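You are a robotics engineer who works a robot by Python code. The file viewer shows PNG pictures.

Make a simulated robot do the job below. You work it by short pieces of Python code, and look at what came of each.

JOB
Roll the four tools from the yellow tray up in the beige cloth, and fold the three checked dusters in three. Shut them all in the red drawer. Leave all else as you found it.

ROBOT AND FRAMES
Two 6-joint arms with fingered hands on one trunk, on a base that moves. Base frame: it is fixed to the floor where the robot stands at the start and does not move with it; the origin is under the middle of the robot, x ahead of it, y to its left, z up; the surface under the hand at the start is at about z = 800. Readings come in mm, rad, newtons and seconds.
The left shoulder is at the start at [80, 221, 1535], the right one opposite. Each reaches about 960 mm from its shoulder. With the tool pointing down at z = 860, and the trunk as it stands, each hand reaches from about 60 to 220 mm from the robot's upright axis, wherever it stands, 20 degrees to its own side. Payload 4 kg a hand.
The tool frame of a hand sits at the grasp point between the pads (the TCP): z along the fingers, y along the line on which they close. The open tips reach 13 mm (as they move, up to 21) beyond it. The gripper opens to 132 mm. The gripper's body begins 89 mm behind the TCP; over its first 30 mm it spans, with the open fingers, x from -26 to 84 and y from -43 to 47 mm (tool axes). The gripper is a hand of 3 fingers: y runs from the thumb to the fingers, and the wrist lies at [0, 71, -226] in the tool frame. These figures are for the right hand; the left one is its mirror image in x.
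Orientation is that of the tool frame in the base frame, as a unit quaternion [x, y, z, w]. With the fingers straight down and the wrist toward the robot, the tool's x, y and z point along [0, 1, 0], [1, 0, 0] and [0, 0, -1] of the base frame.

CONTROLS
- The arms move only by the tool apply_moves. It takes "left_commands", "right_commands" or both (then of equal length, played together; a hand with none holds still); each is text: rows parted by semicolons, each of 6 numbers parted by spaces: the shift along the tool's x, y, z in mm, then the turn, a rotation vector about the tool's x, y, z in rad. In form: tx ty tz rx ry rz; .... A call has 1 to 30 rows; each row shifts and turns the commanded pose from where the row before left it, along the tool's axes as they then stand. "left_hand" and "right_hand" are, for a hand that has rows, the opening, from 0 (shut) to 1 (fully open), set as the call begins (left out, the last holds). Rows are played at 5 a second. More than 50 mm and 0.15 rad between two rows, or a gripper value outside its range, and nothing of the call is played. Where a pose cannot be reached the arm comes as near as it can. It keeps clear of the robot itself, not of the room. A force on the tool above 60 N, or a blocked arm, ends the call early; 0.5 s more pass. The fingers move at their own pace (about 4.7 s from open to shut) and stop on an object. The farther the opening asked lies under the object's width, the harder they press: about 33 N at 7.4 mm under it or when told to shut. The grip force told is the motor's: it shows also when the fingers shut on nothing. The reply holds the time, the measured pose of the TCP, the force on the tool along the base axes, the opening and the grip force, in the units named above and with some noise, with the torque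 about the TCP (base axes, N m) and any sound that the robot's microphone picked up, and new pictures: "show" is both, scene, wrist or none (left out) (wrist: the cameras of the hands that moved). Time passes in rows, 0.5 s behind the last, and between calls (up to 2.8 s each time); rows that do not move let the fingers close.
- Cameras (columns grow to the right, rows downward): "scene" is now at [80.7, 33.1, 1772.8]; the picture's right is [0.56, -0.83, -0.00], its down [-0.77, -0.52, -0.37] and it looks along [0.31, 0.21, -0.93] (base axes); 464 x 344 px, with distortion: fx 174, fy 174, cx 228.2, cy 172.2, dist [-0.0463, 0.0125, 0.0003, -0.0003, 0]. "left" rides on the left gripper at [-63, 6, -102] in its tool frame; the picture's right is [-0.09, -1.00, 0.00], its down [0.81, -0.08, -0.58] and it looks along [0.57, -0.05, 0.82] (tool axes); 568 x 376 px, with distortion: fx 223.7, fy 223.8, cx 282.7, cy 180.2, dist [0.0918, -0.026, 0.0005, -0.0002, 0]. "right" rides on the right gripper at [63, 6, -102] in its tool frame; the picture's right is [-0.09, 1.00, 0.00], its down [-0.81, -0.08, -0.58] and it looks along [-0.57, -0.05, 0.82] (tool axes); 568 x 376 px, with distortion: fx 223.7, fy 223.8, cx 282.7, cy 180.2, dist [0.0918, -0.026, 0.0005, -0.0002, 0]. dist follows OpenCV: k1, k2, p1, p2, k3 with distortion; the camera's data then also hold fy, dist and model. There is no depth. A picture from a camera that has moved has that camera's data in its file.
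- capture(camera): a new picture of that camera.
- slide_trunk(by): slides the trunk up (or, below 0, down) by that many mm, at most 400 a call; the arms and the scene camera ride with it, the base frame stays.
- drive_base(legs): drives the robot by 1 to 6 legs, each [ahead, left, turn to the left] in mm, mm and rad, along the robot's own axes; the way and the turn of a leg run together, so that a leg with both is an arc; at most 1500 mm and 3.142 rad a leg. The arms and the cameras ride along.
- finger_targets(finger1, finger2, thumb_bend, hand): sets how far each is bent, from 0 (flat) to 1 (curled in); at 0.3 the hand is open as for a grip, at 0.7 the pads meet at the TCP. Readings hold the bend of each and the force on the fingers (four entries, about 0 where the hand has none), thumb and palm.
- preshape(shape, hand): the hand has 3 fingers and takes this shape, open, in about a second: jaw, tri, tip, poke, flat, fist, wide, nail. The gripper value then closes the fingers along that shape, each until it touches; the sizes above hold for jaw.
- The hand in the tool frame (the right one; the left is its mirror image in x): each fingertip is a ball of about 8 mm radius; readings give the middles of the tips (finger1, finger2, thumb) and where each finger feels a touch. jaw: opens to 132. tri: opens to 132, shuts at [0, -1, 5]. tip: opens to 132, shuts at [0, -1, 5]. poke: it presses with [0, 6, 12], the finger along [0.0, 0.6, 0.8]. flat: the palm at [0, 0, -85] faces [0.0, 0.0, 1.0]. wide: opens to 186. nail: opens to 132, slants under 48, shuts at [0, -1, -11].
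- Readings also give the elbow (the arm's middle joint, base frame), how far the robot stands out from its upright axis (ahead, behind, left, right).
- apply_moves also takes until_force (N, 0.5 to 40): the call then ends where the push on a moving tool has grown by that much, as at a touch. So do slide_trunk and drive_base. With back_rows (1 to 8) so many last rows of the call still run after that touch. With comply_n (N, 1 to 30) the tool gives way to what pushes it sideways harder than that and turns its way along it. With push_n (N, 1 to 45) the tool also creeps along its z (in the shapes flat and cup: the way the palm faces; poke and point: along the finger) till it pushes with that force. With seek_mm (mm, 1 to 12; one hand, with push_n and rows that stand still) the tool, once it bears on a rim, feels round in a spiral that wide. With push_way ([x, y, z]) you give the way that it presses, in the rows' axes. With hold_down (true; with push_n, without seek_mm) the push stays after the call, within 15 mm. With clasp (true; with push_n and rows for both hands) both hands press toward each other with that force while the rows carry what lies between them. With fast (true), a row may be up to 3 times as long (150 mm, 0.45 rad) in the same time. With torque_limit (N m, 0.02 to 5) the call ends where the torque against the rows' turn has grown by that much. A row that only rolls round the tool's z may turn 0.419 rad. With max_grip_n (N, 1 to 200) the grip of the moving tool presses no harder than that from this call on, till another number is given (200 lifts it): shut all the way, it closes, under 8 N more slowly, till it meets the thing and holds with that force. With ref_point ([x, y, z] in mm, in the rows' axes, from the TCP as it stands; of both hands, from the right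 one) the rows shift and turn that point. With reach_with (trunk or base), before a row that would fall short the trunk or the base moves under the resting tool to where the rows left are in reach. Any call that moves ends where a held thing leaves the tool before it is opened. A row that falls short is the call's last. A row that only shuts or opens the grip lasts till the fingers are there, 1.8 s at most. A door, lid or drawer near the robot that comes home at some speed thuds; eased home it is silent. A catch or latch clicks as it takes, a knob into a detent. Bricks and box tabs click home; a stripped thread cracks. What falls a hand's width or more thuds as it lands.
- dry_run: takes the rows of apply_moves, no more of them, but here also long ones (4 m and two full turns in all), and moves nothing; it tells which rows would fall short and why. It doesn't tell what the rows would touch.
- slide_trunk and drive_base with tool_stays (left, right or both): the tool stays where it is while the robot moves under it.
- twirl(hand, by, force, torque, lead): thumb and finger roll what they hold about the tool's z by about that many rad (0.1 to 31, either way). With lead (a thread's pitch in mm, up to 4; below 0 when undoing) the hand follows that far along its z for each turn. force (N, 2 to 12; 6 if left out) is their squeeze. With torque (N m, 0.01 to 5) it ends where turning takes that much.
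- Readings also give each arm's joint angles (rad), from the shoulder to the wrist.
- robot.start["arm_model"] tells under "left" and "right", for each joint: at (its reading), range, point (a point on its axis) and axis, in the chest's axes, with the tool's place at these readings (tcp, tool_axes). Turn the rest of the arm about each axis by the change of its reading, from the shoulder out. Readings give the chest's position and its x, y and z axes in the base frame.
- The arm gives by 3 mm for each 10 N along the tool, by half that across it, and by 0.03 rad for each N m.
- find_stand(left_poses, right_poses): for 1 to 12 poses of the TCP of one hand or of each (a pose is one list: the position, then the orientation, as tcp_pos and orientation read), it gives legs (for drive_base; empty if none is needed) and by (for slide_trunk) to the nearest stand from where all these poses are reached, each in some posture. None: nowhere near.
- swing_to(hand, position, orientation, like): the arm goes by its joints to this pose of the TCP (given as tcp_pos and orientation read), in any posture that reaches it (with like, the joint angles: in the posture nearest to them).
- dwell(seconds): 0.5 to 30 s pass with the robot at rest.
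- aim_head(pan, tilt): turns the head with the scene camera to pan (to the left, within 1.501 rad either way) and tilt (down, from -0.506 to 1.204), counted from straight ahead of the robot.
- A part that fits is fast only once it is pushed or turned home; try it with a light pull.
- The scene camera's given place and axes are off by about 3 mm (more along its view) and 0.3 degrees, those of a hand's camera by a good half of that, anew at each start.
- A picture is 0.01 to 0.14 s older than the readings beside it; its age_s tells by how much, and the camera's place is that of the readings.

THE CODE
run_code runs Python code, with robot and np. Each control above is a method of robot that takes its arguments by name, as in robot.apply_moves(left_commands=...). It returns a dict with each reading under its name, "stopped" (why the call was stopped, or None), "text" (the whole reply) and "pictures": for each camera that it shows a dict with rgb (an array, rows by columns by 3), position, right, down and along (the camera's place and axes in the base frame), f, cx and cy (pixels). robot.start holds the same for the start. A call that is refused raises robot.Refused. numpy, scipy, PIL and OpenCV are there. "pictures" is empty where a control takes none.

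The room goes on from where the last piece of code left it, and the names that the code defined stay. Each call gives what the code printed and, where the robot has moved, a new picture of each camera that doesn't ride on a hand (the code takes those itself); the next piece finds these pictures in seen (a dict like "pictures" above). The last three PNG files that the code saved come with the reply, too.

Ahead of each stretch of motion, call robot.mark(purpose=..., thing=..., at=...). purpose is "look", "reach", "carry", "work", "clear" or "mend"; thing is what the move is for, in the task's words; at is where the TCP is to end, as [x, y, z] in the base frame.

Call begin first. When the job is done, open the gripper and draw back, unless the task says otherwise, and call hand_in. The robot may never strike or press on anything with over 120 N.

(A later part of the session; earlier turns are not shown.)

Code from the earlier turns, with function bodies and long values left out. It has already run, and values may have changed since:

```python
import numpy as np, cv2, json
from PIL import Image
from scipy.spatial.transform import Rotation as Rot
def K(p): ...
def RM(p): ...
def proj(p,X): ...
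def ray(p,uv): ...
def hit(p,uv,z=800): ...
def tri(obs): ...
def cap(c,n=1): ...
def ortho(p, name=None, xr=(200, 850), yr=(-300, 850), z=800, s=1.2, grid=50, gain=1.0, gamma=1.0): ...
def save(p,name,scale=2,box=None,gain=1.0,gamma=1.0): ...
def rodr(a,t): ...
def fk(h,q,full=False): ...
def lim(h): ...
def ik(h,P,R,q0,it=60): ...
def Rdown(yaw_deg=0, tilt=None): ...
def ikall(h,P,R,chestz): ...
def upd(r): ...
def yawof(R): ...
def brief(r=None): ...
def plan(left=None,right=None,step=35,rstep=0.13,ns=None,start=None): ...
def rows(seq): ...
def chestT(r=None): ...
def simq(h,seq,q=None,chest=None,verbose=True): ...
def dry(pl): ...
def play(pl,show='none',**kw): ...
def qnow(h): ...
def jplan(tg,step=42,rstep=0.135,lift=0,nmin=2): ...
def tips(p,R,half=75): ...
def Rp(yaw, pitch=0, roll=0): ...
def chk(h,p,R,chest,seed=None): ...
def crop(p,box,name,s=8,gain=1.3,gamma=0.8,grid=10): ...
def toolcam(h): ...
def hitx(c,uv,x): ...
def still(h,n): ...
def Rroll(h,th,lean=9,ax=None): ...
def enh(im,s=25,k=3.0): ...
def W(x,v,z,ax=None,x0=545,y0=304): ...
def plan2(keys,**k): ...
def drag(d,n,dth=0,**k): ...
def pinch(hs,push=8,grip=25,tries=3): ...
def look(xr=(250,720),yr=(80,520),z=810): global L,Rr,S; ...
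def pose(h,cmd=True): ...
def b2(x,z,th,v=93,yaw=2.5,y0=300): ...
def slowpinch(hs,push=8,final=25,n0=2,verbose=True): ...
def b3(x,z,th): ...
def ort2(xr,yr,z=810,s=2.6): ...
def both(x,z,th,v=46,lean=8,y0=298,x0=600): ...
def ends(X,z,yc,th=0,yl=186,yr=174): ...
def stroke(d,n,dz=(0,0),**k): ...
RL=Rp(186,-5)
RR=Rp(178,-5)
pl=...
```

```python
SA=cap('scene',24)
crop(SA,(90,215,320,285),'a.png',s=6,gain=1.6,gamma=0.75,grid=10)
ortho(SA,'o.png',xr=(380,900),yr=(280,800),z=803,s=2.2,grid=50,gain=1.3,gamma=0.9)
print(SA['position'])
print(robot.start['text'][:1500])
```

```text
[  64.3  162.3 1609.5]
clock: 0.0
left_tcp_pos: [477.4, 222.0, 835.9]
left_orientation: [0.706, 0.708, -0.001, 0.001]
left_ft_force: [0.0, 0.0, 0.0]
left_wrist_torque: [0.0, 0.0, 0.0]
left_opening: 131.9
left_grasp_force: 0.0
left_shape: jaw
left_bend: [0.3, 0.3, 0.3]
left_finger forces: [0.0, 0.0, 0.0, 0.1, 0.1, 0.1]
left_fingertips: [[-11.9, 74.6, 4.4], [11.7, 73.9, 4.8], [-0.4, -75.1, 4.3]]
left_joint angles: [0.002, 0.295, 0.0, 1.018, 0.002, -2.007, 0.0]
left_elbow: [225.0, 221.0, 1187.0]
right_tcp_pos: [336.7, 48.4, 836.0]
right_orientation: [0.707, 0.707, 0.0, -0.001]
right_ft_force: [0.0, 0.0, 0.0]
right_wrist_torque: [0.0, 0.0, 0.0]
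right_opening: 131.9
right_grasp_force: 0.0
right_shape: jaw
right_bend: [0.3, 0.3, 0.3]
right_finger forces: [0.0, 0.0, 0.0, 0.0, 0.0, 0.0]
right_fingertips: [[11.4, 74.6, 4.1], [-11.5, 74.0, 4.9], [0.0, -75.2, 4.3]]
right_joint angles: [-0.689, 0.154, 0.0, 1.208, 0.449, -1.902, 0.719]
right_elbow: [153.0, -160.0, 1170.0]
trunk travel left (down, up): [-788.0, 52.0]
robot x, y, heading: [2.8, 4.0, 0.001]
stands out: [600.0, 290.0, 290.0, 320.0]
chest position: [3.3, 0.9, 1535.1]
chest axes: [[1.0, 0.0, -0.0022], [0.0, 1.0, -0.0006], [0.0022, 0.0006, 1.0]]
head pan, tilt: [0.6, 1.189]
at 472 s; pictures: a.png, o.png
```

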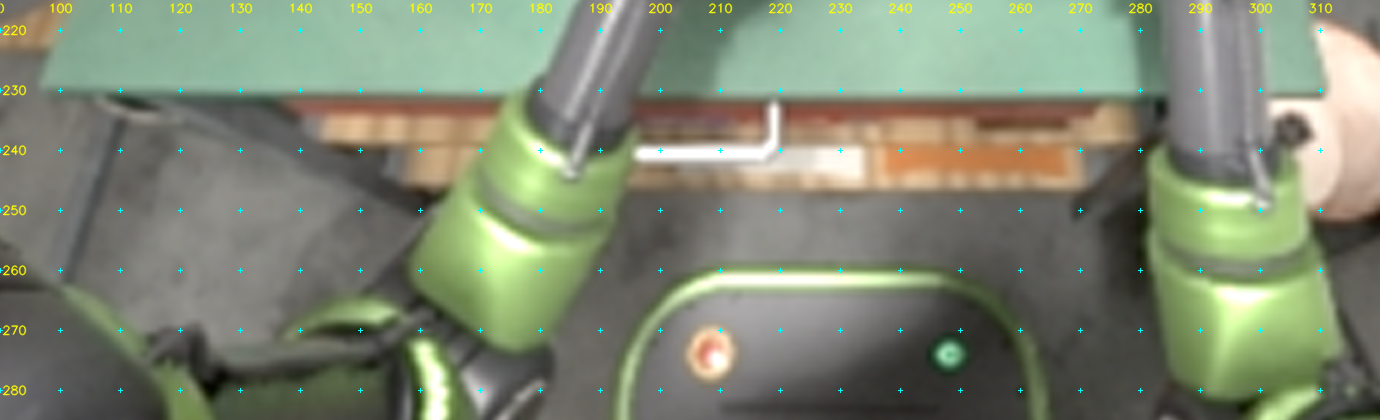

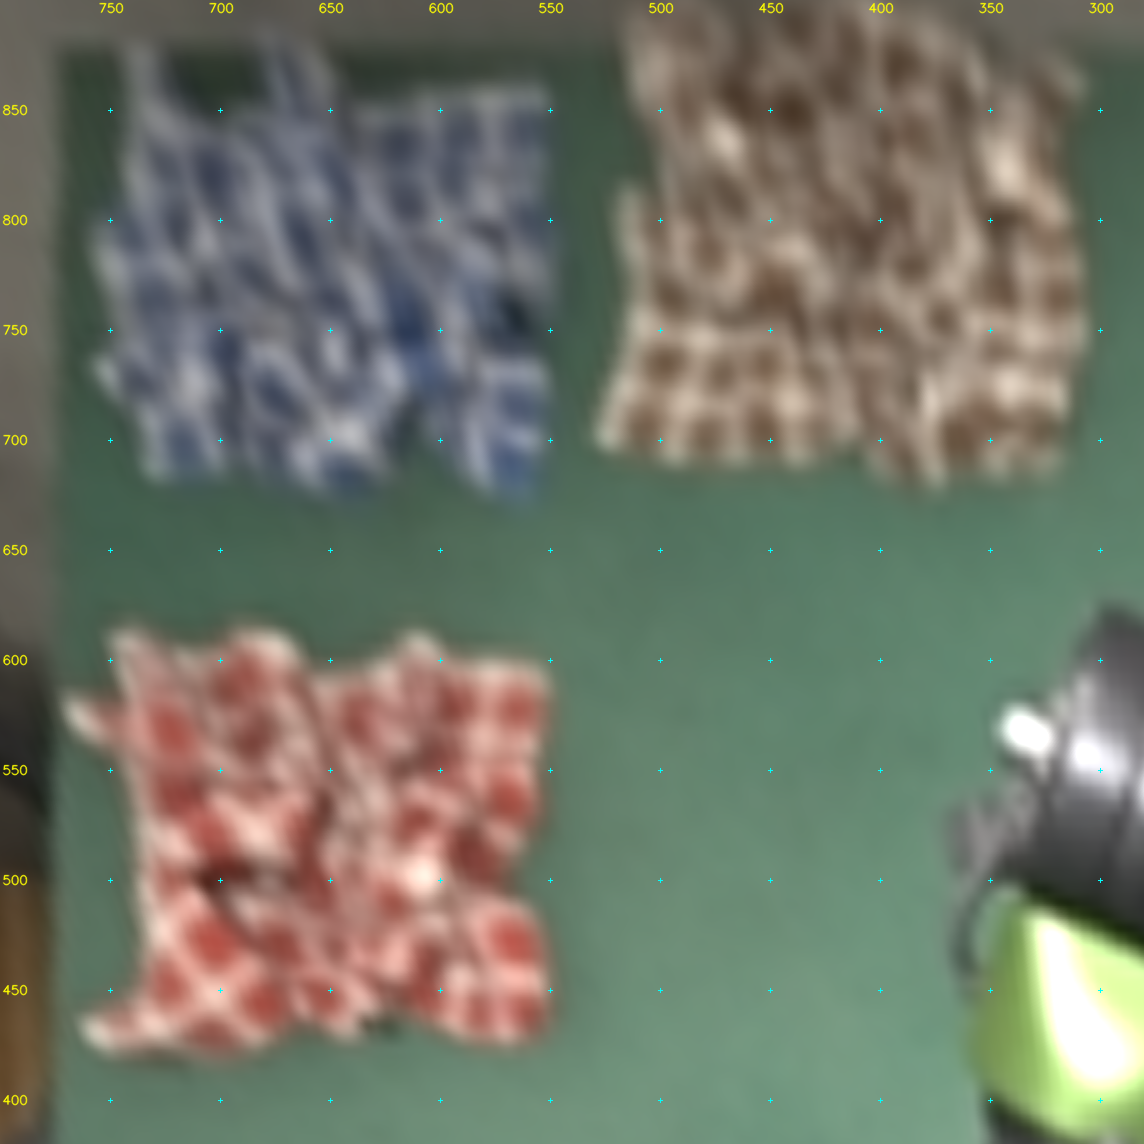

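```python
L=cap('left',10); Rr=cap('right',10)
a=np.hstack([L['rgb'][:, :190],Rr['rgb'][:,378:]])
Image.fromarray((np.clip(a*1.6/255,0,1)**0.7*255).astype(np.uint8)).resize((1330,1316),Image.BICUBIC).save('a.png')
st=robot.start['pictures']; print(st.keys())
save(st['scene'],'b.png',2.5,gain=1.4,gamma=0.75)
a=np.hstack([st['left']['rgb'],st['right']['rgb']]).astype(float) if 'left' in st else None
if a is not None: Image.fromarray((np.clip(a*1.3/255,0,1)**0.8*255).astype(np.uint8)).resize((1704,564),Image.BICUBIC).save('c.png')
```

```text
dict_keys(['scene', 'right', 'left'])
at 472 s; pictures: a.png, b.png, c.png
```

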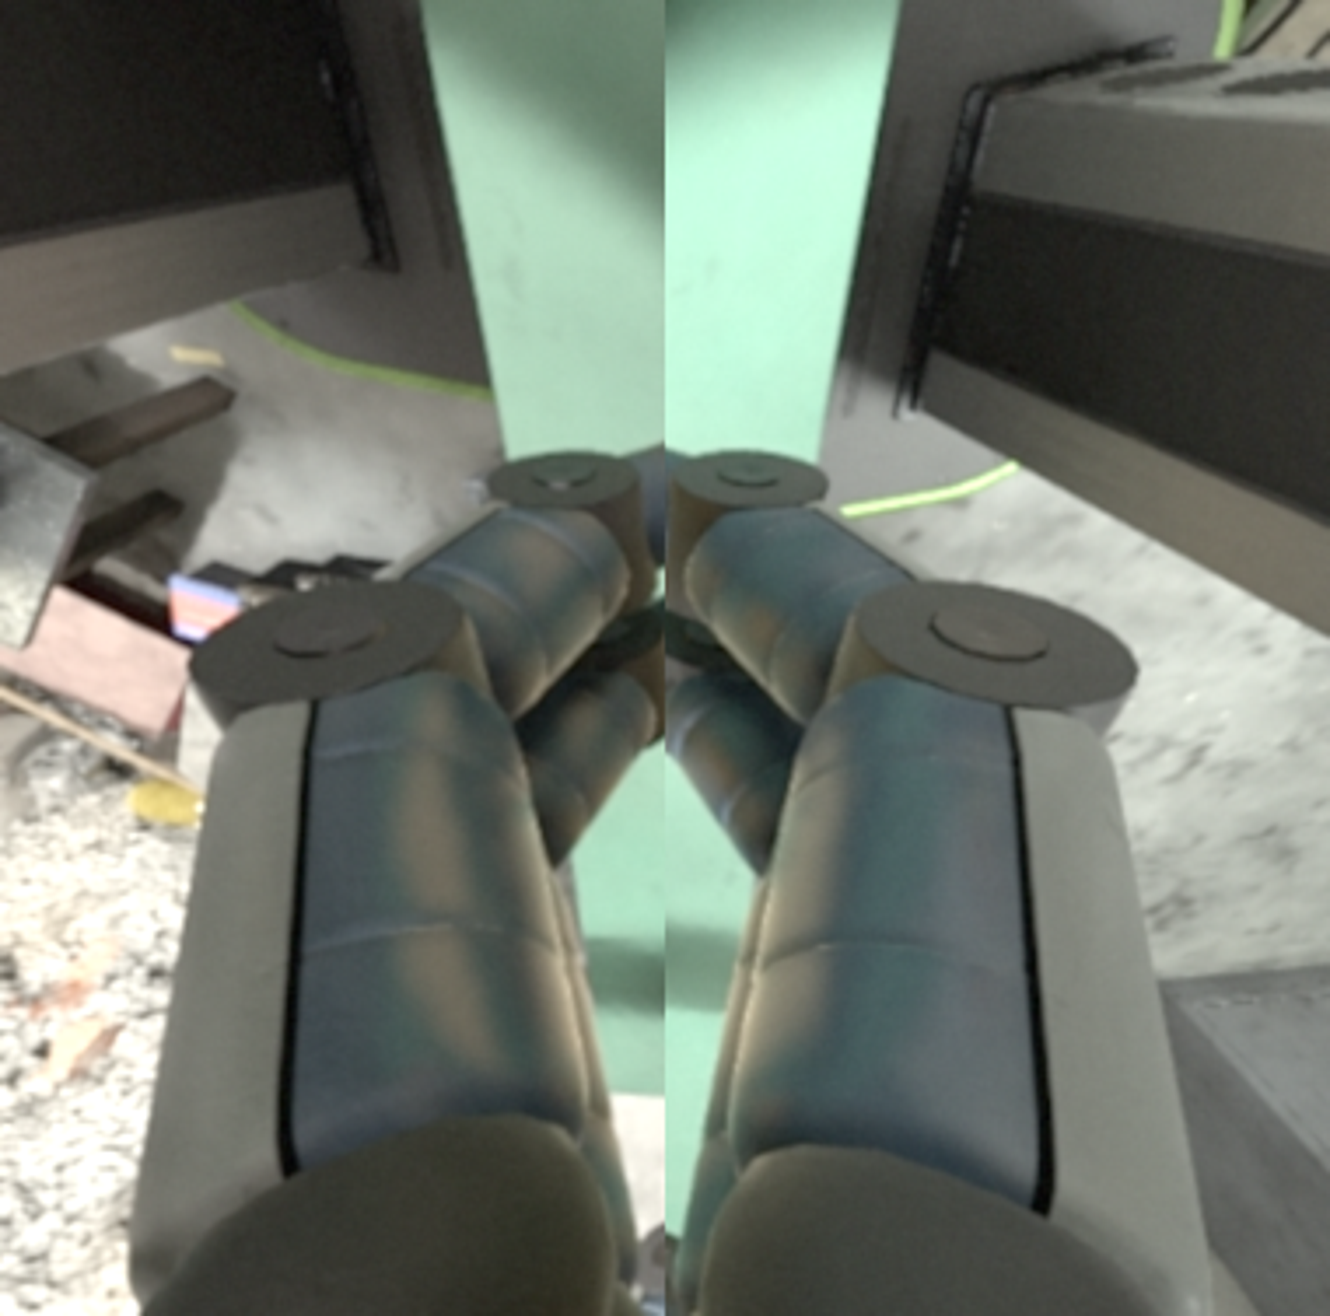

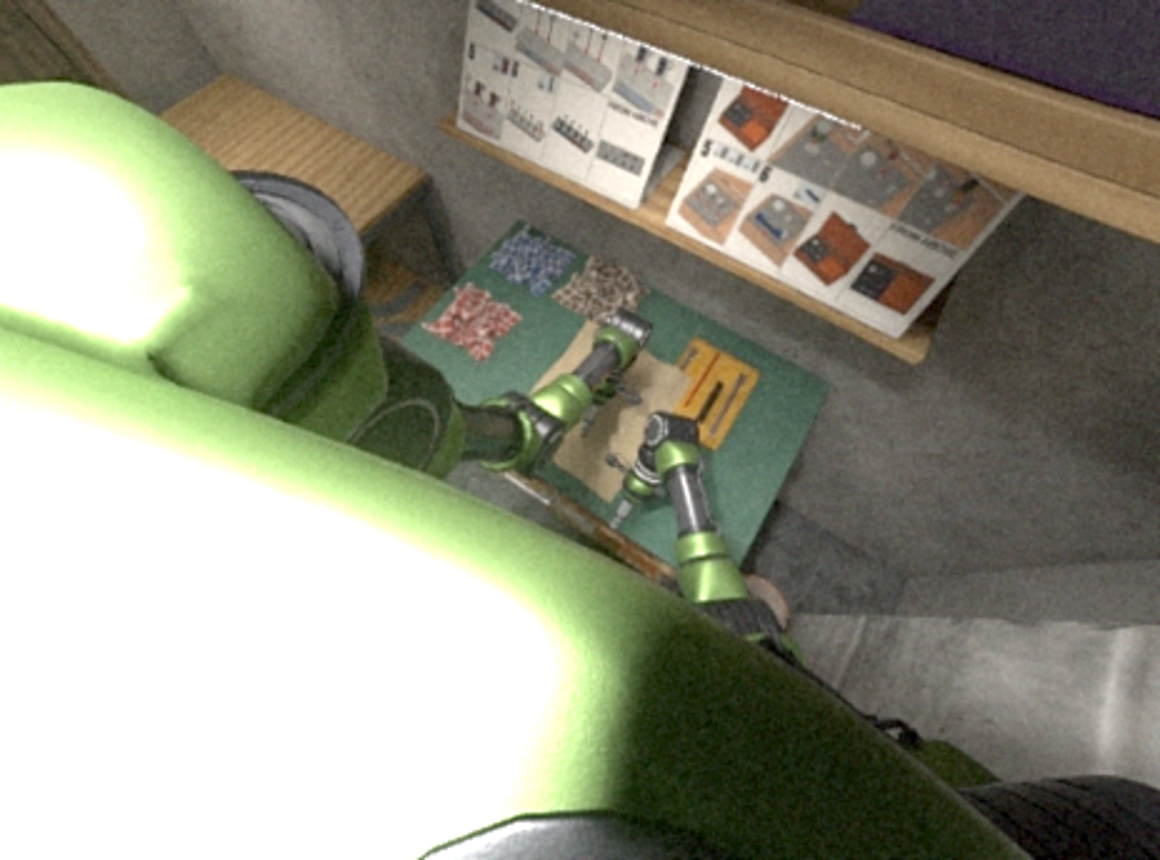

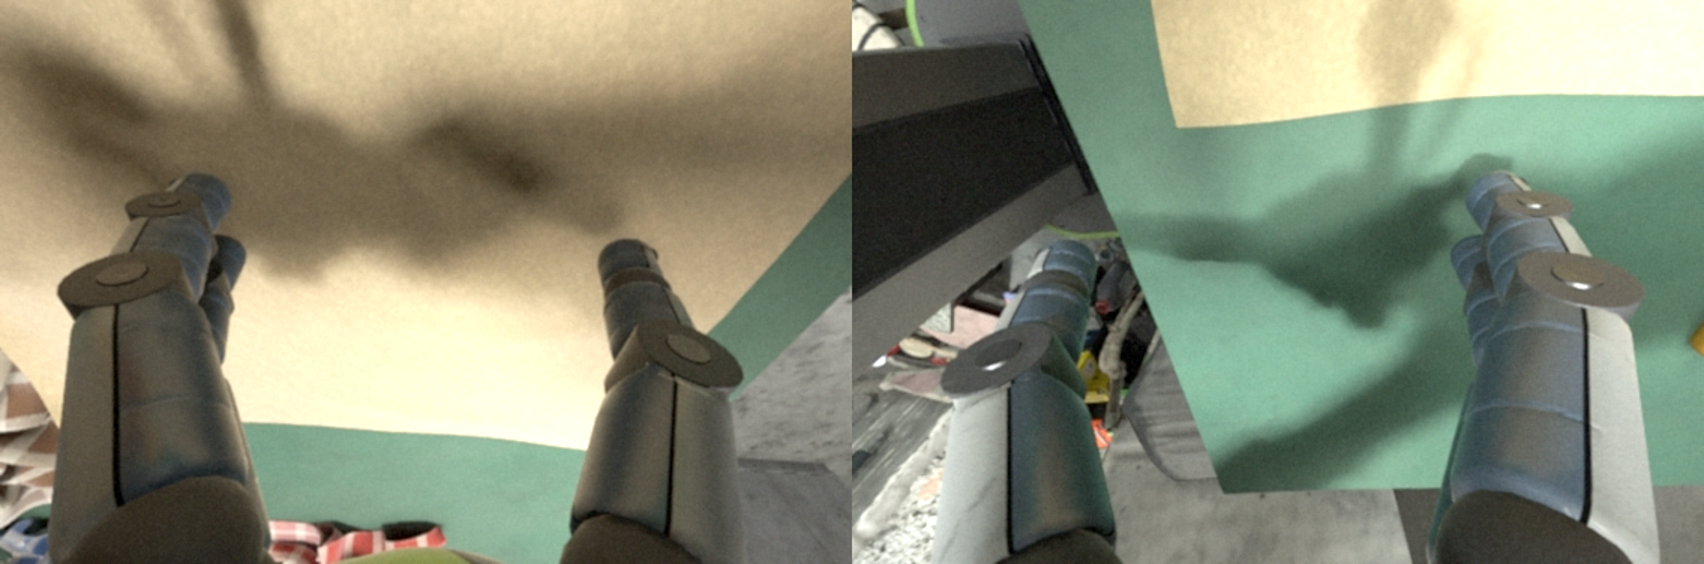

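```python
print(tri([(L,(108,75)),(Rr,(468,26))]))
for z in (250,300,350): print(z,hit(Rr,(446,116),z),hit(Rr,(468,26),z),hit(L,(108,75),z), 'rear rim',hit(Rr,(538,8),z))
for z in (0,150,300): print('thing',z,hit(Rr,(555,8),z),hit(st['right'],(17,20),z))
crop(Rr,(508,0,568,30),'a.png',s=14,gain=1.5,gamma=0.8,grid=10)
crop(st['right'],(0,0,60,45),'b.png',s=14,gain=1.1,gamma=0.9,grid=10)
```

```text
(array([-100.11246837,   35.38904194,  260.29682581]), [1.9712211107840665, 2.1486146087243108])
250 [[-100.64414389  288.44843771  250.        ]] [[-101.30454416   36.60552199  250.        ]] [[-112.12961092   31.26745837  250.        ]] rear rim [[-265.57280816   33.86462314  250.        ]]
300 [[-69.01563716 263.7885648  300.        ]] [[-69.6332654   28.25671875 300.        ]] [[-79.8109363   47.85853203 300.        ]] rear rim [[-223.26239313   25.69333926  300.        ]]
350 [[-37.38713043 239.12869189 350.        ]] [[-37.96198663  19.90791551 350.        ]] [[-47.49226167  64.44960569 350.        ]] rear rim [[-180.95197809   17.52205538  350.        ]]
thing 0 [[-534.29667554   86.41865488    0.        ]] [[-516.21453151  167.74627002    0.        ]]
thing 150 [[-398.97426719   60.18793254  150.        ]] [[-378.72020465  158.6697713   150.        ]]
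thing 300 [[-263.65185885   33.9572102   300.        ]] [[-241.2258778   149.59327257  300.        ]]
at 472 s; pictures: a.png, b.png
```

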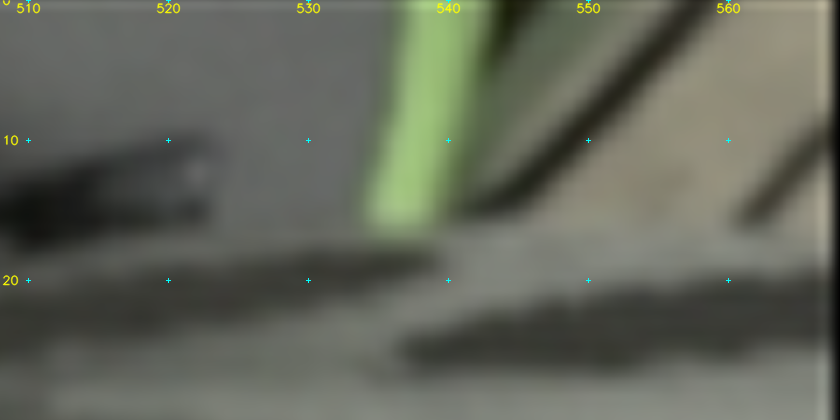

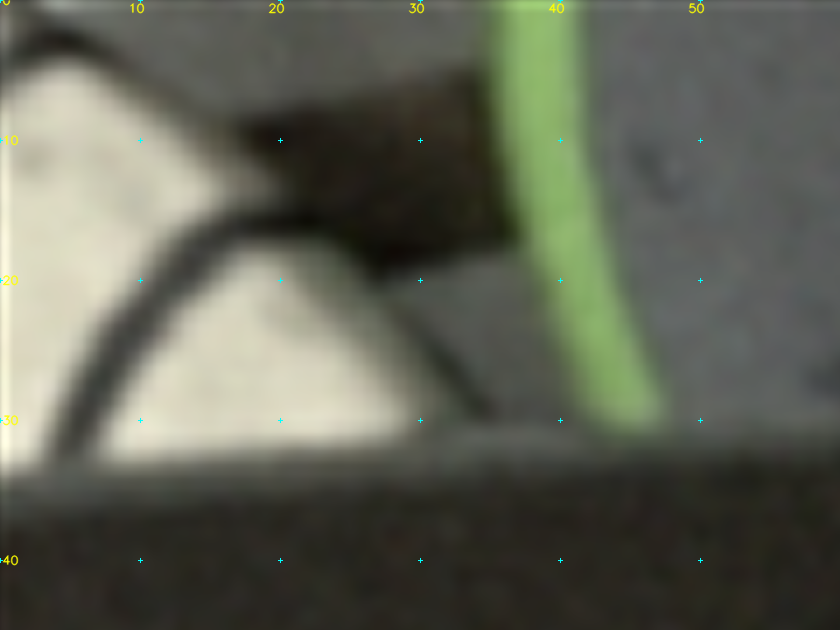

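```python
robot.mark(purpose='reach',thing='red drawer',at=[400,400,920])
LA,RA=L,Rr
r=upd(robot.drive_base(legs=[[0,175,0]])); brief()
SB=cap('scene',24); L=cap('left',10); Rr=cap('right',10)
crop(SB,(120,215,350,285),'b.png',s=6,gain=1.6,gamma=0.75,grid=10)
a=np.hstack([L['rgb'][:, :190],Rr['rgb'][:,378:]])
Image.fromarray((np.clip(a*1.6/255,0,1)**0.7*255).astype(np.uint8)).resize((1140,1128),Image.BICUBIC).save('a.png')
```

```text
t 473.9 stopped None base [-35.4, 337.1, 0.002] chest z 1359.8
  left [399.3, 401.5, 919.6] yaw -174.1 z [-0.01 -0.01 -1.  ] F [-0.5, -0.2, -0.3] open 66.7 grip 0.1 ff [0.1, 0.1, 0.0, 0.1, 0.0, 0.0] q [-0.52 -0.03  2.2  -0.38 -1.58 -2.64]
  right [399.6, 146.2, 920.2] yaw 173.8 z [-0. -0. -1.] F [0.2, -0.1, 0.2] open 65.5 grip 0.0 ff [0.1, 0.1, 0.1, 0.1, 0.0, 0.0] q [-0.13 -0.14  2.32 -0.15 -1.49 -2.95]
  >> stops so far: 1
at 474 s; pictures: scene, b.png, a.png
```

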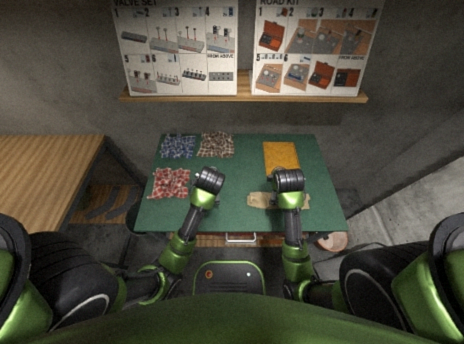

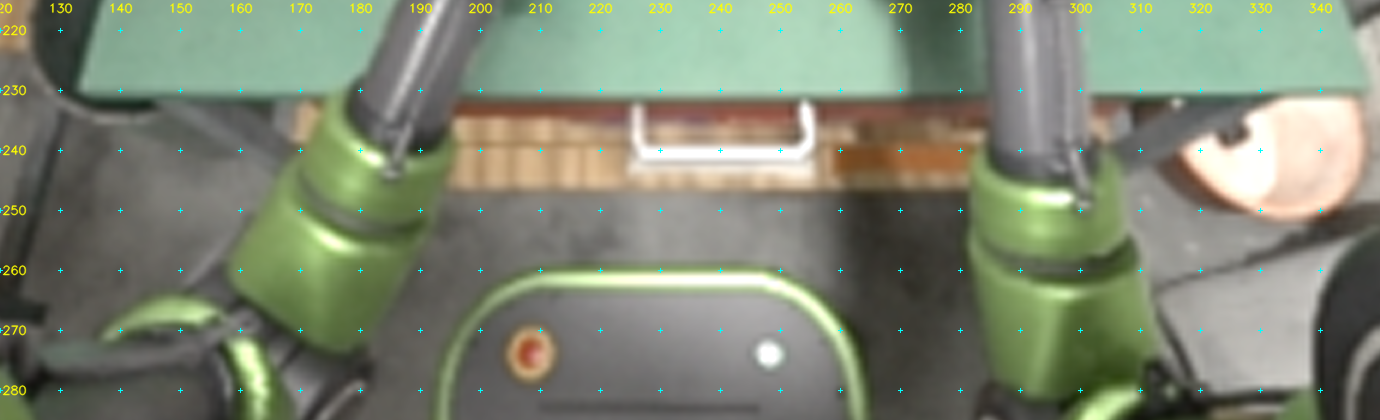

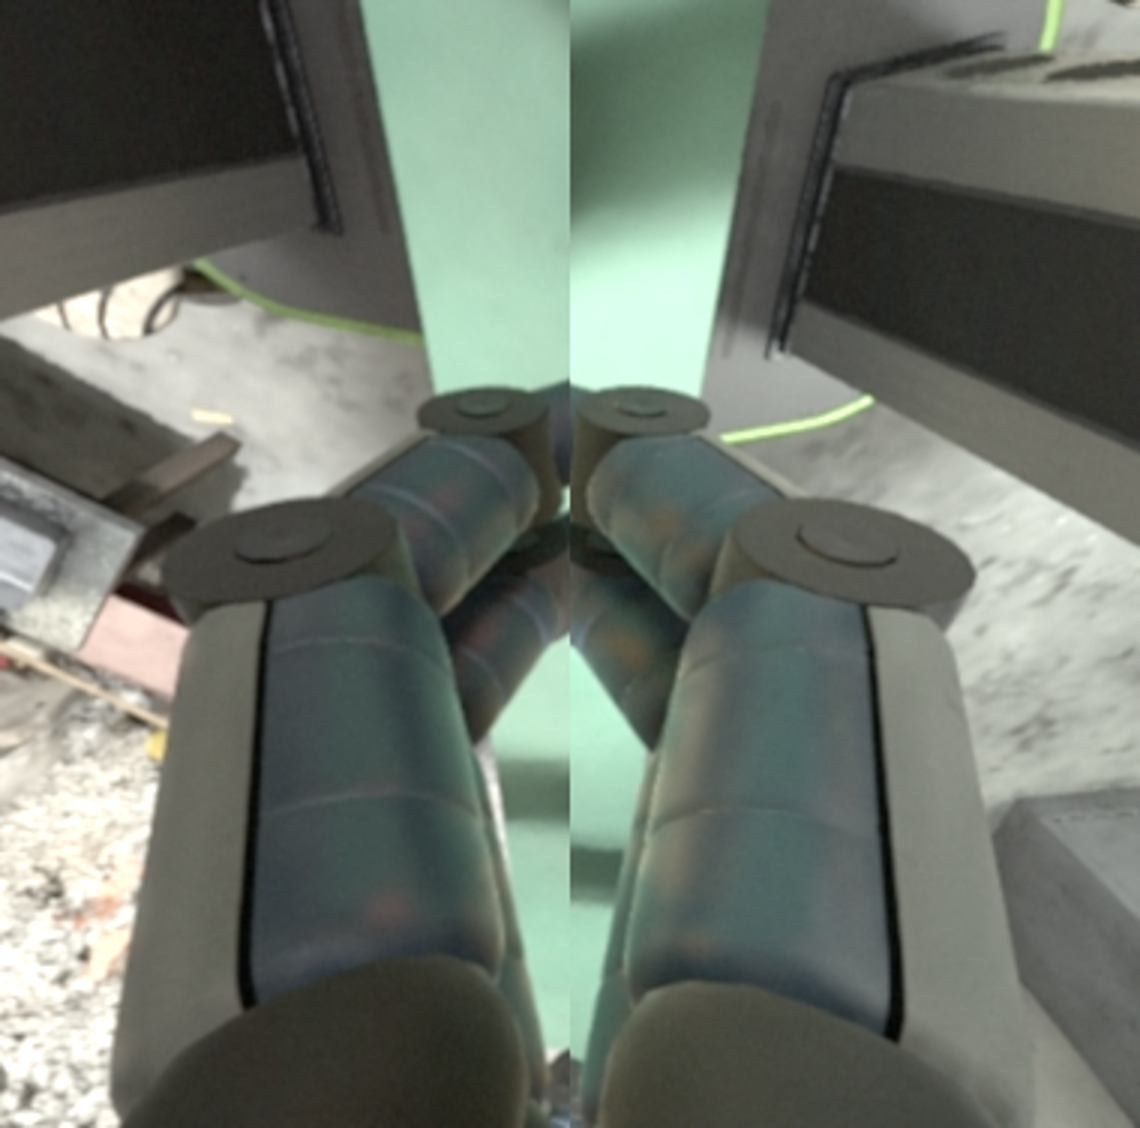

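```python
crop(L,(0,70,110,150),'a.png',s=10,gain=1.2,gamma=0.9,grid=10)
crop(Rr,(508,0,568,30),'c.png',s=14,gain=1.2,gamma=0.9,grid=10)
for uv in [(80,98),(70,101),(60,98),(45,112),(20,104),(5,106)]: print(uv,[np.round(hit(L,uv,z)[0]) for z in (0,150,300)])
print('handle right corner',tri([(SA,(218.6,240.3)),(SB,(254.2,240.3))]))
print('handle root',tri([(SA,(219.0,233)),(SB,(254.3,233))]))
for z in (700,720,740): print(z,hit(SB,(226.5,240.3),z),hit(SB,(254.2,240.3),z),hit(SB,(240,240.3),z))
print('table corner',hit(SB,(133,230.5),800),hit(SA,(96.5,229.7),800))
print('drawer lower edge',[np.round(hit(SB,(240,235.3),z)[0]) for z in (600,650,700)])
```

```text
(80, 98) [array([-409.,    2.,    0.]), array([-292.,   70.,  150.]), array([-175.,  138.,  300.])]
(70, 101) [array([-453.,  -21.,   -0.]), array([-330.,   51.,  150.]), array([-206.,  122.,  300.])]
(60, 98) [array([-488.,  -16.,    0.]), array([-360.,   55.,  150.]), array([-231.,  125.,  300.])]
(45, 112) [array([-571.,  -95.,    0.]), array([-431.,  -13.,  150.]), array([-290.,   69.,  300.])]
(20, 104) [array([-658.,  -79.,   -0.]), array([-505.,    1.,  150.]), array([-351.,   80.,  300.])]
(5, 106) [array([-723., -102.,    0.]), array([-560.,  -19.,  150.]), array([-397.,   64.,  300.])]
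handle right corner (array([240.78599044, 210.05445961, 708.81564226]), [0.04001266857962344, 0.038970059472955995])
handle root (array([273.58096734, 208.48646654, 719.70728954]), [0.03684522769136466, 0.035756822881595214])
700 [[242.54645573 347.12905694 700.        ]] [[242.32332799 208.79580743 700.        ]] [[242.52496158 279.75844684 700.        ]]
720 [[238.62239953 346.95469615 720.        ]] [[238.40417839 211.66340925 720.        ]] [[238.60137803 281.0655728  720.        ]]
740 [[234.69834333 346.78033536 740.        ]] [[234.48502879 214.53101106 740.        ]] [[234.67779449 282.37269877 740.        ]]
table corner [[262.39408555 777.6183482  800.        ]] [[263.9904057  776.35315478 800.        ]]
drawer lower edge [array([289., 272., 600.]), array([278., 276., 650.]), array([267., 279., 700.])]
at 474 s; pictures: a.png, c.png
```

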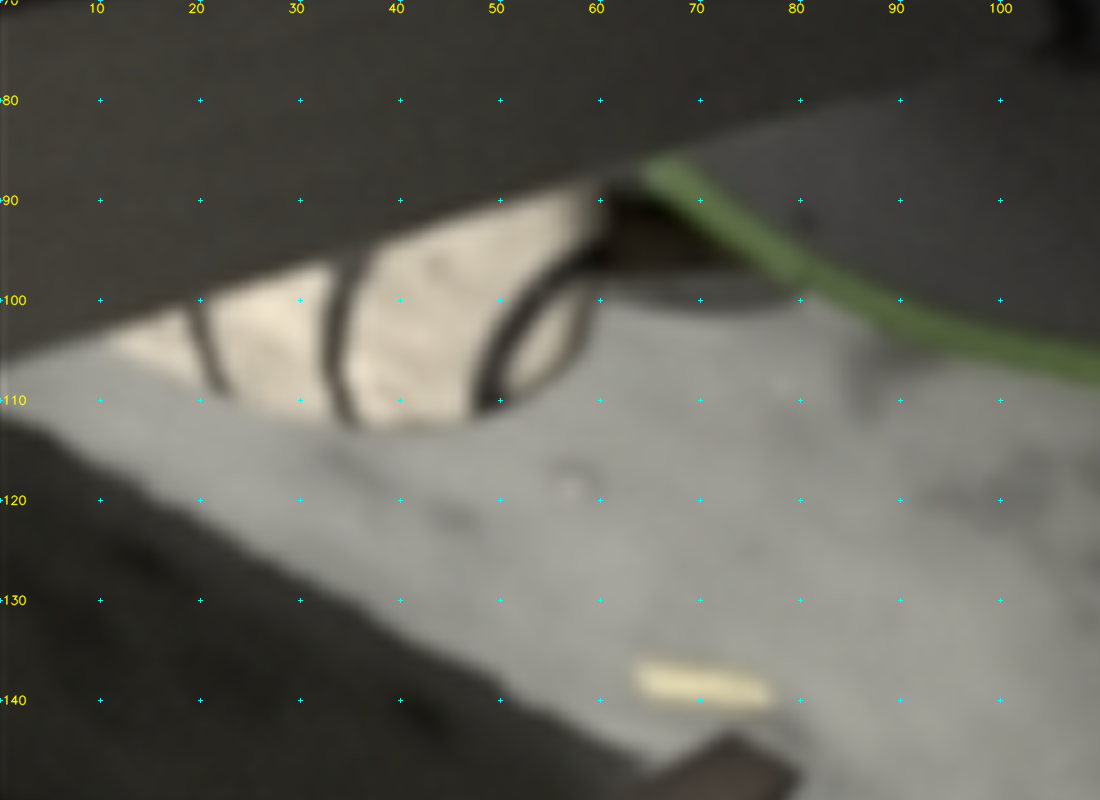

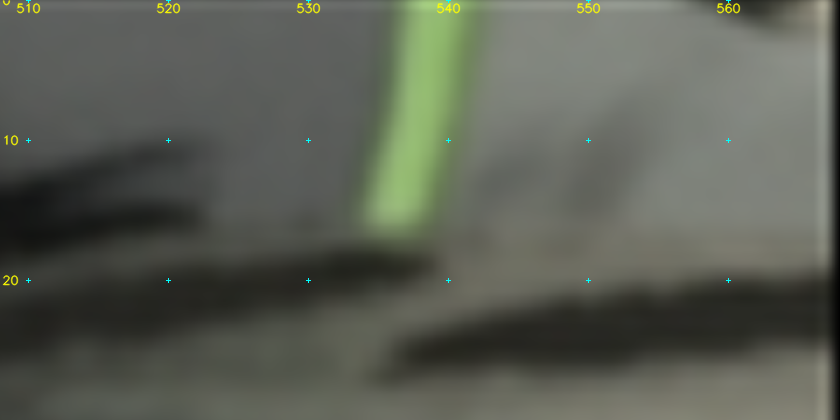

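```python
print([np.round(hit(Rr,(562,2),z)[0]) for z in (0,150,300)])
print(lim('right'))
def ck(h,p,R,base,cz,hd=0):
    Rz=Rot.from_euler('z',-hd,degrees=True).as_matrix()
    return chk(h,Rz@(np.array(p,float)-np.array([base[0],base[1],0])),Rz@R,[0,0,cz],qnow(h))
for cz in (1200,1280,1360,1450):
  for th in (55,70):
    print('cz',cz,'pitch',th,[ (x,ck('right',[x,-240,712],Rp(176,th),(0,0),cz)) for x in (200,260,320,400,480,560)])
for cz in (1360,1420,1480):
  for z in (650,820,1000):
    print('cz',cz,'z',z,[(x,ck('left',[x,10,z],Rp(186,0),(0,0),cz),ck('right',[x,-290,z],Rp(160,0),(0,0),cz)) for x in (300,370,450)])
```

```text
[array([-551.,  247.,    0.]), array([-414.,  223.,  150.]), array([-276.,  199.,  300.])]
[[-1.8675   1.8675 ]
 [-1.15192  2.16421]
 [ 0.03491  2.56563]
 [-2.86234  2.86234]
 [-2.00713  2.00713]
 [-3.00197  3.00197]]
cz 1200 pitch 55 [(200, 'NO 107(j1)'), (260, 'NO 233(j5)'), (320, 'ok 0.21(j1)'), (400, 'ok 0.20(j5)'), (480, 'ok 0.09(j5)'), (560, 'NO   3(j5)')]
cz 1200 pitch 70 [(200, 'NO  61(j5)'), (260, 'NO 106(j5)'), (320, 'ok 0.29(j1)'), (400, 'ok 0.08(j5)'), (480, 'NO   4(j5)'), (560, 'NO  17(j5)')]
cz 1280 pitch 55 [(200, 'NO  74(j5)'), (260, 'NO 158(j5)'), (320, 'ok 0.33(j1)'), (400, 'ok 0.09(j5)'), (480, 'NO   2(j5)'), (560, 'NO  18(j5)')]
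cz 1280 pitch 70 [(200, 'NO  53(j5)'), (260, 'NO  88(j5)'), (320, 'ok 0.43(j1)'), (400, 'ok 0.04(j5)'), (480, 'NO   9(j5)'), (560, 'NO  19(j5)')]
cz 1360 pitch 55 [(200, 'NO  61(j5)'), (260, 'NO 116(j5)'), (320, 'ok 0.46(j5)'), (400, 'ok 0.03(j5)'), (480, 'NO  11(j5)'), (560, 'NO  22(j5)')]
cz 1360 pitch 70 [(200, 'NO  43(j5)'), (260, 'NO  69(j5)'), (320, 'ok 0.41(j4)'), (400, 'ok 0.01(j5)'), (480, 'NO  13(j5)'), (560, 'NO  20(j5)')]
cz 1450 pitch 55 [(200, 'NO  45(j5)'), (260, 'NO  77(j5)'), (320, 'ok 0.26(j5)'), (400, 'NO   5(j5)'), (480, 'NO  18(j5)'), (560, 'NO  24(j5)')]
cz 1450 pitch 70 [(200, 'NO  22(j5)'), (260, 'NO  24(j5)'), (320, 'NO   7(j5)'), (400, 'NO  20(j5)'), (480, 'NO  31(j5)'), (560, 'NO  52(j5)')]
cz 1360 z 650 [(300, 'ok 0.89(j1)', 'NO   4(j5)'), (370, 'ok 1.00(j5)', 'ok 0.11(j5)'), (450, 'ok 0.86(j5)', 'ok 0.18(j5)')]
cz 1360 z 820 [(300, 'ok 0.43(j2)', 'NO  17(j5)'), (370, 'ok 0.53(j2)', 'ok 0.03(j5)'), (450, 'ok 0.58(j5)', 'ok 0.07(j5)')]
cz 1360 z 1000 [(300, 'ok 0.03(j4)', 'NO  99(j2)'), (370, 'ok 0.11(j4)', 'NO  18(j2)'), (450, 'ok 0.20(j4)', 'NO   2(j5)')]
cz 1420 z 650 [(300, 'ok 0.91(j0)', 'ok 0.02(j5)'), (370, 'ok 1.08(j1)', 'ok 0.18(j5)'), (450, 'ok 1.01(j2)', 'ok 0.26(j5)')]
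cz 1420 z 820 [(300, 'ok 0.59(j2)', 'NO  14(j5)'), (370, 'ok 0.69(j2)', 'ok 0.05(j5)'), (450, 'ok 0.66(j5)', 'ok 0.10(j5)')]
cz 1420 z 1000 [(300, 'ok 0.16(j2)', 'NO  43(j2)'), (370, 'ok 0.28(j2)', 'NO   5(j5)'), (450, 'ok 0.36(j4)', 'ok 0.02(j5)')]
cz 1480 z 650 [(300, 'ok 0.91(j0)', 'ok 0.11(j5)'), (370, 'ok 0.85(j2)', 'ok 0.33(j5)'), (450, 'ok 0.52(j2)', 'ok 0.48(j5)')]
cz 1480 z 820 [(300, 'ok 0.78(j2)', 'NO   9(j5)'), (370, 'ok 0.88(j2)', 'ok 0.08(j5)'), (450, 'ok 0.76(j5)', 'ok 0.14(j5)')]
cz 1480 z 1000 [(300, 'ok 0.28(j2)', 'NO  21(j5)'), (370, 'ok 0.39(j2)', 'ok 0.01(j5)'), (450, 'ok 0.50(j5)', 'ok 0.05(j5)')]
at 474 s; pictures: none, as the robot has not moved
```

```python
robot.mark(purpose='reach',thing='handle of the red drawer',at=[190,320,900])
r=upd(robot.drive_base(legs=[[-5,195,0],[-200,10,0]])); brief()
SC=cap('scene',24); L=cap('left',10); Rr=cap('right',10)
save(SC,'b.png',2.5,gain=1.3,gamma=0.8)
Image.fromarray(np.hstack([np.clip(L['rgb']*1.4,0,255),np.clip(Rr['rgb']*1.4,0,255)]).astype(np.uint8)).resize((1704,564),Image.BICUBIC).save('lr.png')
```

```text
t 477.5 stopped None base [-243.7, 537.8, -0.004] chest z 1359.7
  left [196.6, 602.8, 919.3] yaw -174.3 z [-0.01 -0.01 -1.  ] F [-0.2, 0.0, -0.3] open 66.7 grip 0.0 ff [0.0, 0.0, 0.0, 0.0, 0.1, 0.0] q [-0.52 -0.03  2.2  -0.38 -1.58 -2.64]
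  right [196.1, 347.5, 919.5] yaw 173.7 z [-0. -0. -1.] F [-0.1, -0.1, 0.4] open 65.5 grip 0.0 ff [0.1, 0.0, 0.0, 0.0, 0.0, 0.1] q [-0.13 -0.14  2.31 -0.15 -1.49 -2.95]
  >> stops so far: 1
at 477 s; pictures: scene, b.png, lr.png
```

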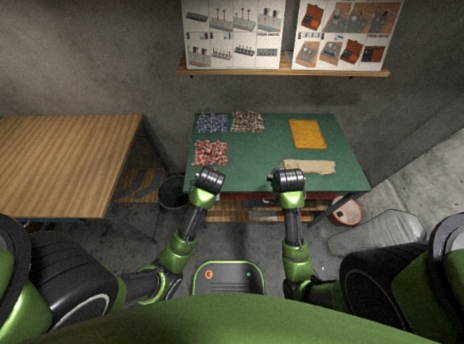

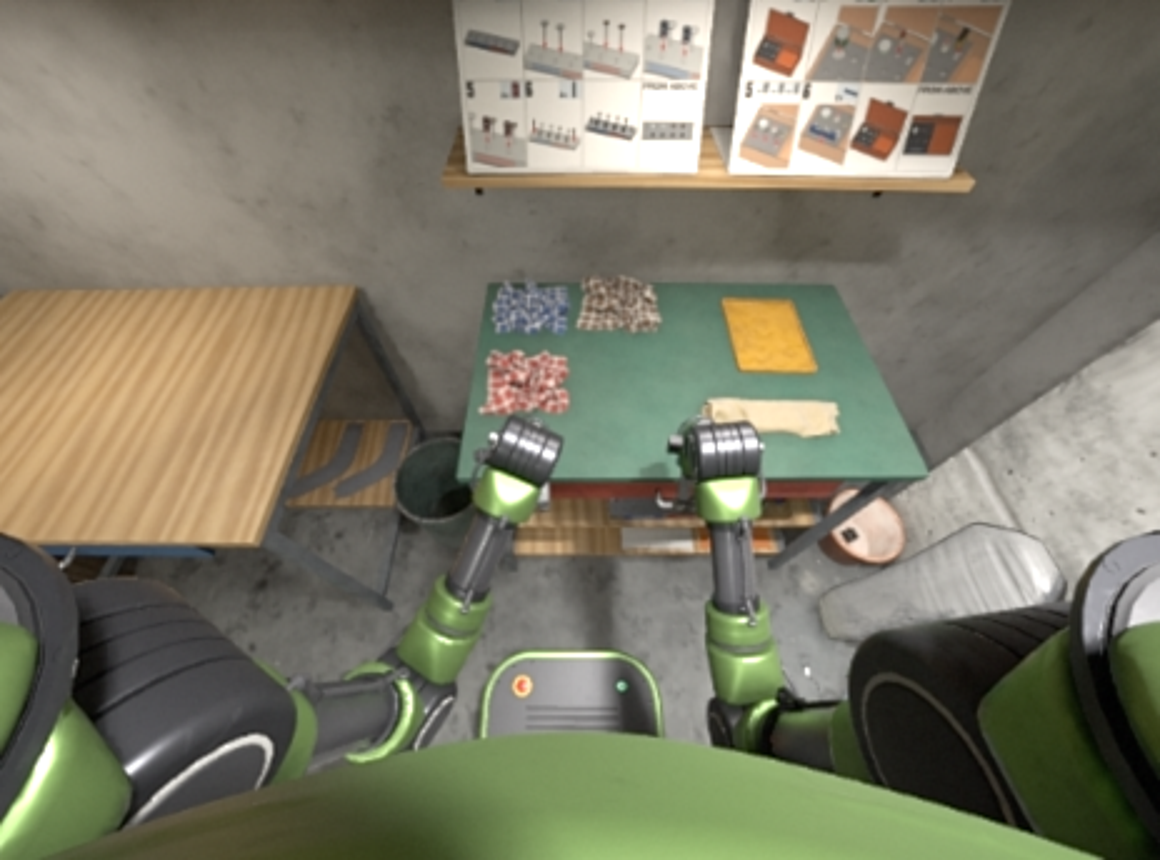

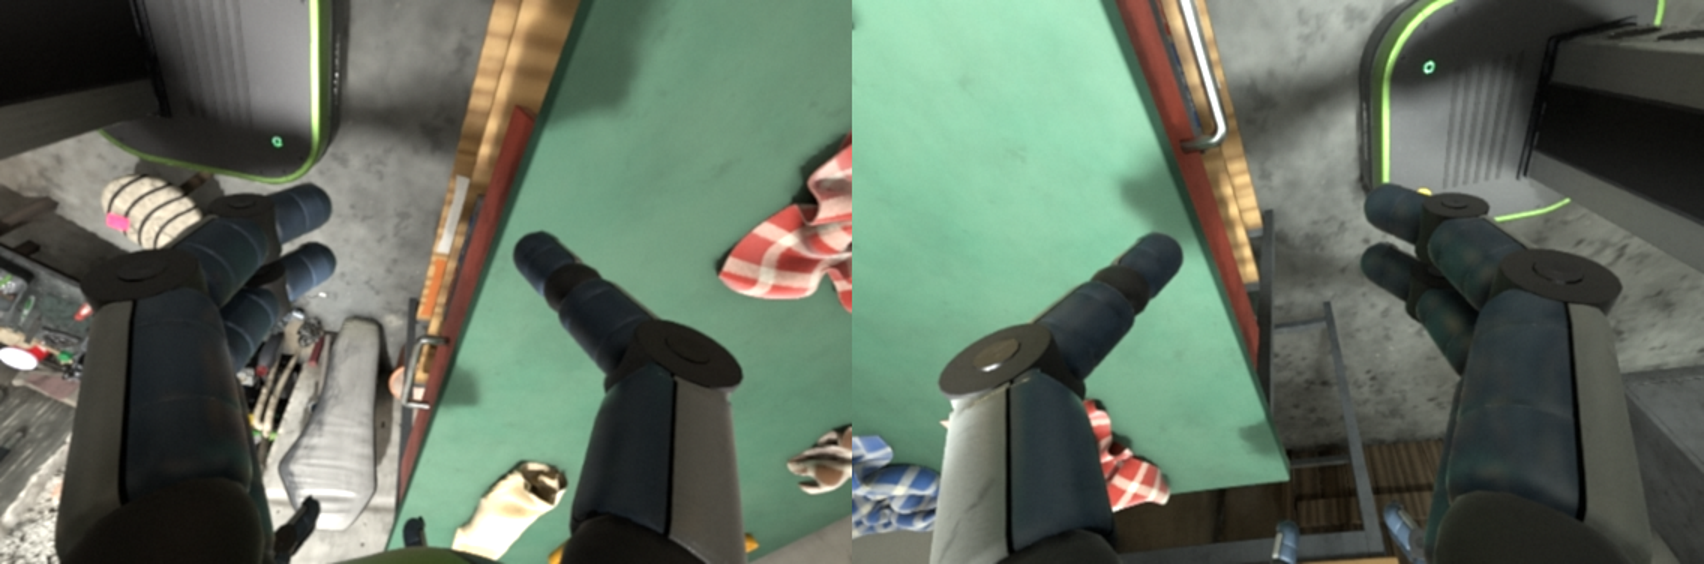

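```python
crop(L,(255,205,325,290),'a.png',s=12,gain=1.8,gamma=0.8,grid=10)
crop(Rr,(190,0,280,120),'b.png',s=9,gain=1.5,gamma=0.8,grid=10)
crop(L,(50,90,170,180),'c.png',s=8,gain=1.3,gamma=0.9,grid=10)
```

```text
at 477 s; pictures: a.png, b.png, c.png
```

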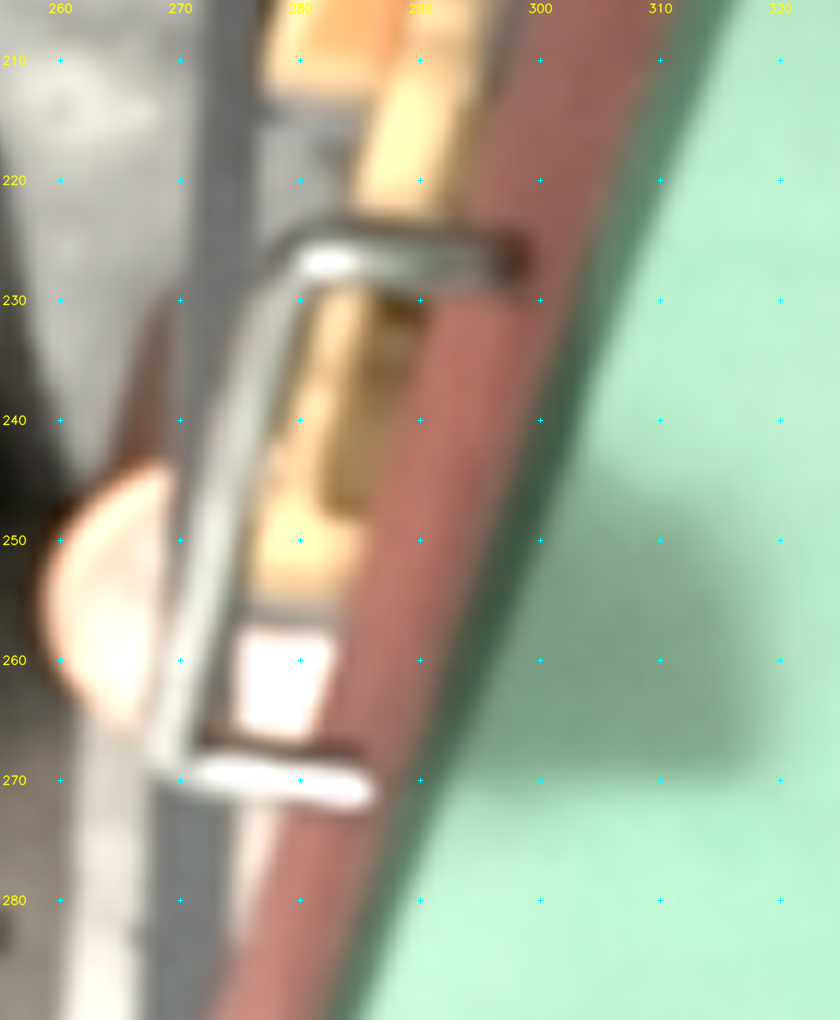

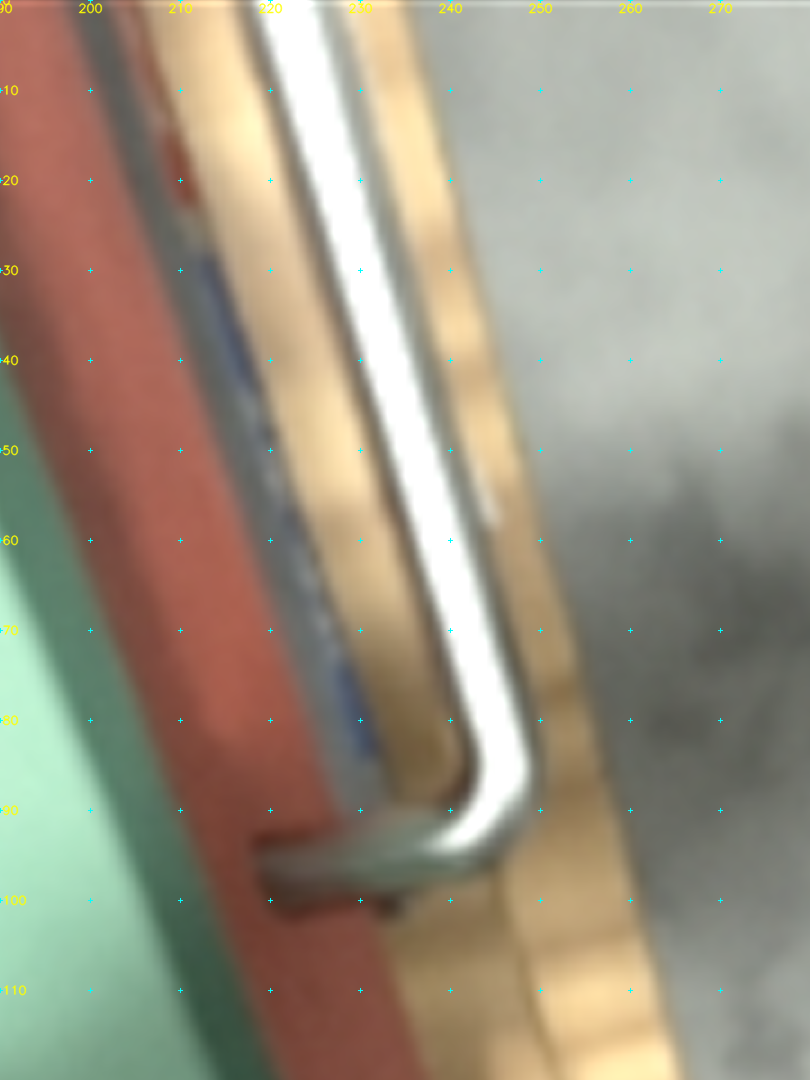

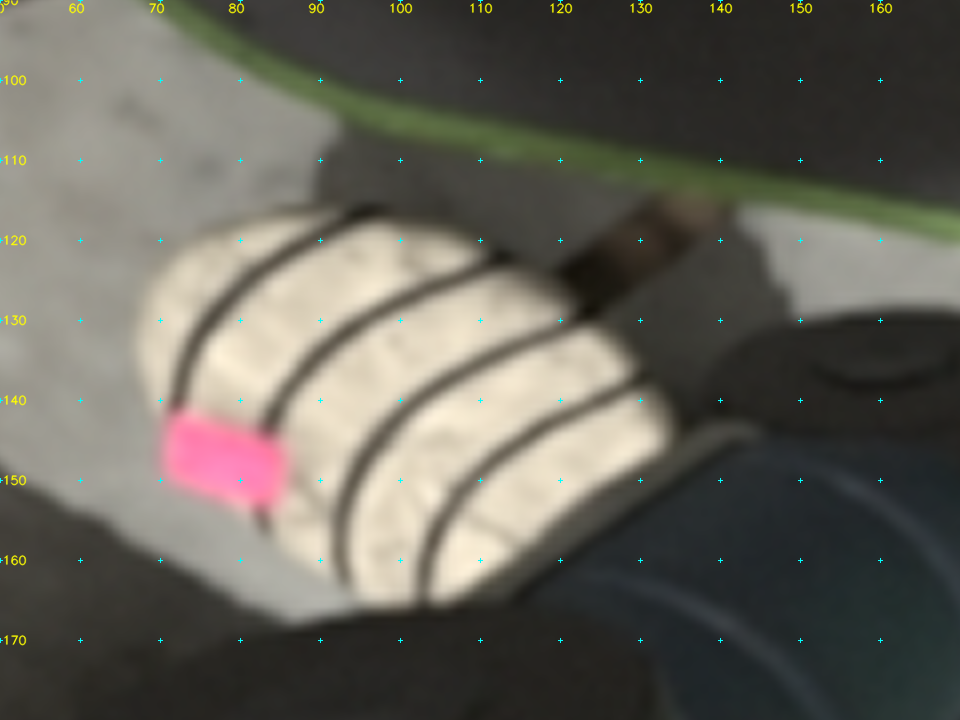

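```python
print('left corner',tri([(L,(279.5,226)),(Rr,(247.5,92.5))]), tri([(L,(279.5,226)),(Rr,(247.5,92.5)),(SB,(226.5,240.3))]))
print('left root',tri([(L,(297.5,226.7)),(Rr,(220.5,97))]))
print('right corner',tri([(L,(268.3,268.8)),(SA,(218.6,240.3)),(SB,(254.2,240.3))]))
print('bar',[np.round(hit(Rr,uv,708)[0],1) for uv in [(222.5,0),(236,50),(245,80)]])
print('drawer lower edge',[np.round(hit(Rr,(227,88),z)[0],1) for z in (620,640,660,680)])
print('table edge',np.round(hit(Rr,(190,62),800)[0],1))
for uv in [(68,132),(95,116),(134,145),(100,166),(90,110),(148,128),(142,116)]: print(uv,[np.round(hit(L,uv,z)[0]) for z in (0,150,250)])
```

```text
left corner (array([240.25516676, 349.77224324, 721.30369293]), [1.163668447887717, 1.7721088455566398]) (array([239.77785395, 348.52966543, 720.49668083]), [0.8655951018923672, 2.5227388816811835, 0.41877499012581665])
left root (array([276.49929475, 349.42381544, 716.486579  ]), [1.4581034935538701, 2.218374419542585])
right corner (array([238.62460374, 210.47811322, 720.0456751 ]), [0.15707978391008232, 0.2159054094046941, 0.24649923412881092])
bar [array([243.6, 259.8, 708. ]), array([244.4, 304.7, 708. ]), array([243.8, 337.6, 708. ])]
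drawer lower edge [array([293.6, 358.3, 620. ]), array([288.2, 354.6, 640. ]), array([282.8, 351. , 660. ]), array([277.3, 347.4, 680. ])]
table edge [268.3 300.2 800. ]
(68, 132) [array([-714.,   28.,    0.]), array([-582.,  122.,  150.]), array([-494.,  184.,  250.])]
(95, 116) [array([-576.,  136.,    0.]), array([-464.,  214.,  150.]), array([-390.,  265.,  250.])]
(134, 145) [array([-439.,   19.,    0.]), array([-347.,  114.,  150.]), array([-286.,  178.,  250.])]
(100, 166) [array([-624., -142.,    0.]), array([-505.,  -23.,  150.]), array([-426.,   56.,  250.])]
(90, 110) [array([-589.,  160.,   -0.]), array([-475.,  234.,  150.]), array([-400.,  284.,  250.])]
(148, 128) [array([-361.,  125.,    0.]), array([-281.,  205.,  150.]), array([-227.,  258.,  250.])]
(142, 116) [array([-378.,  180.,    0.]), array([-295.,  251.,  150.]), array([-240.,  299.,  250.])]
at 477 s; pictures: none, as the robot has not moved
```

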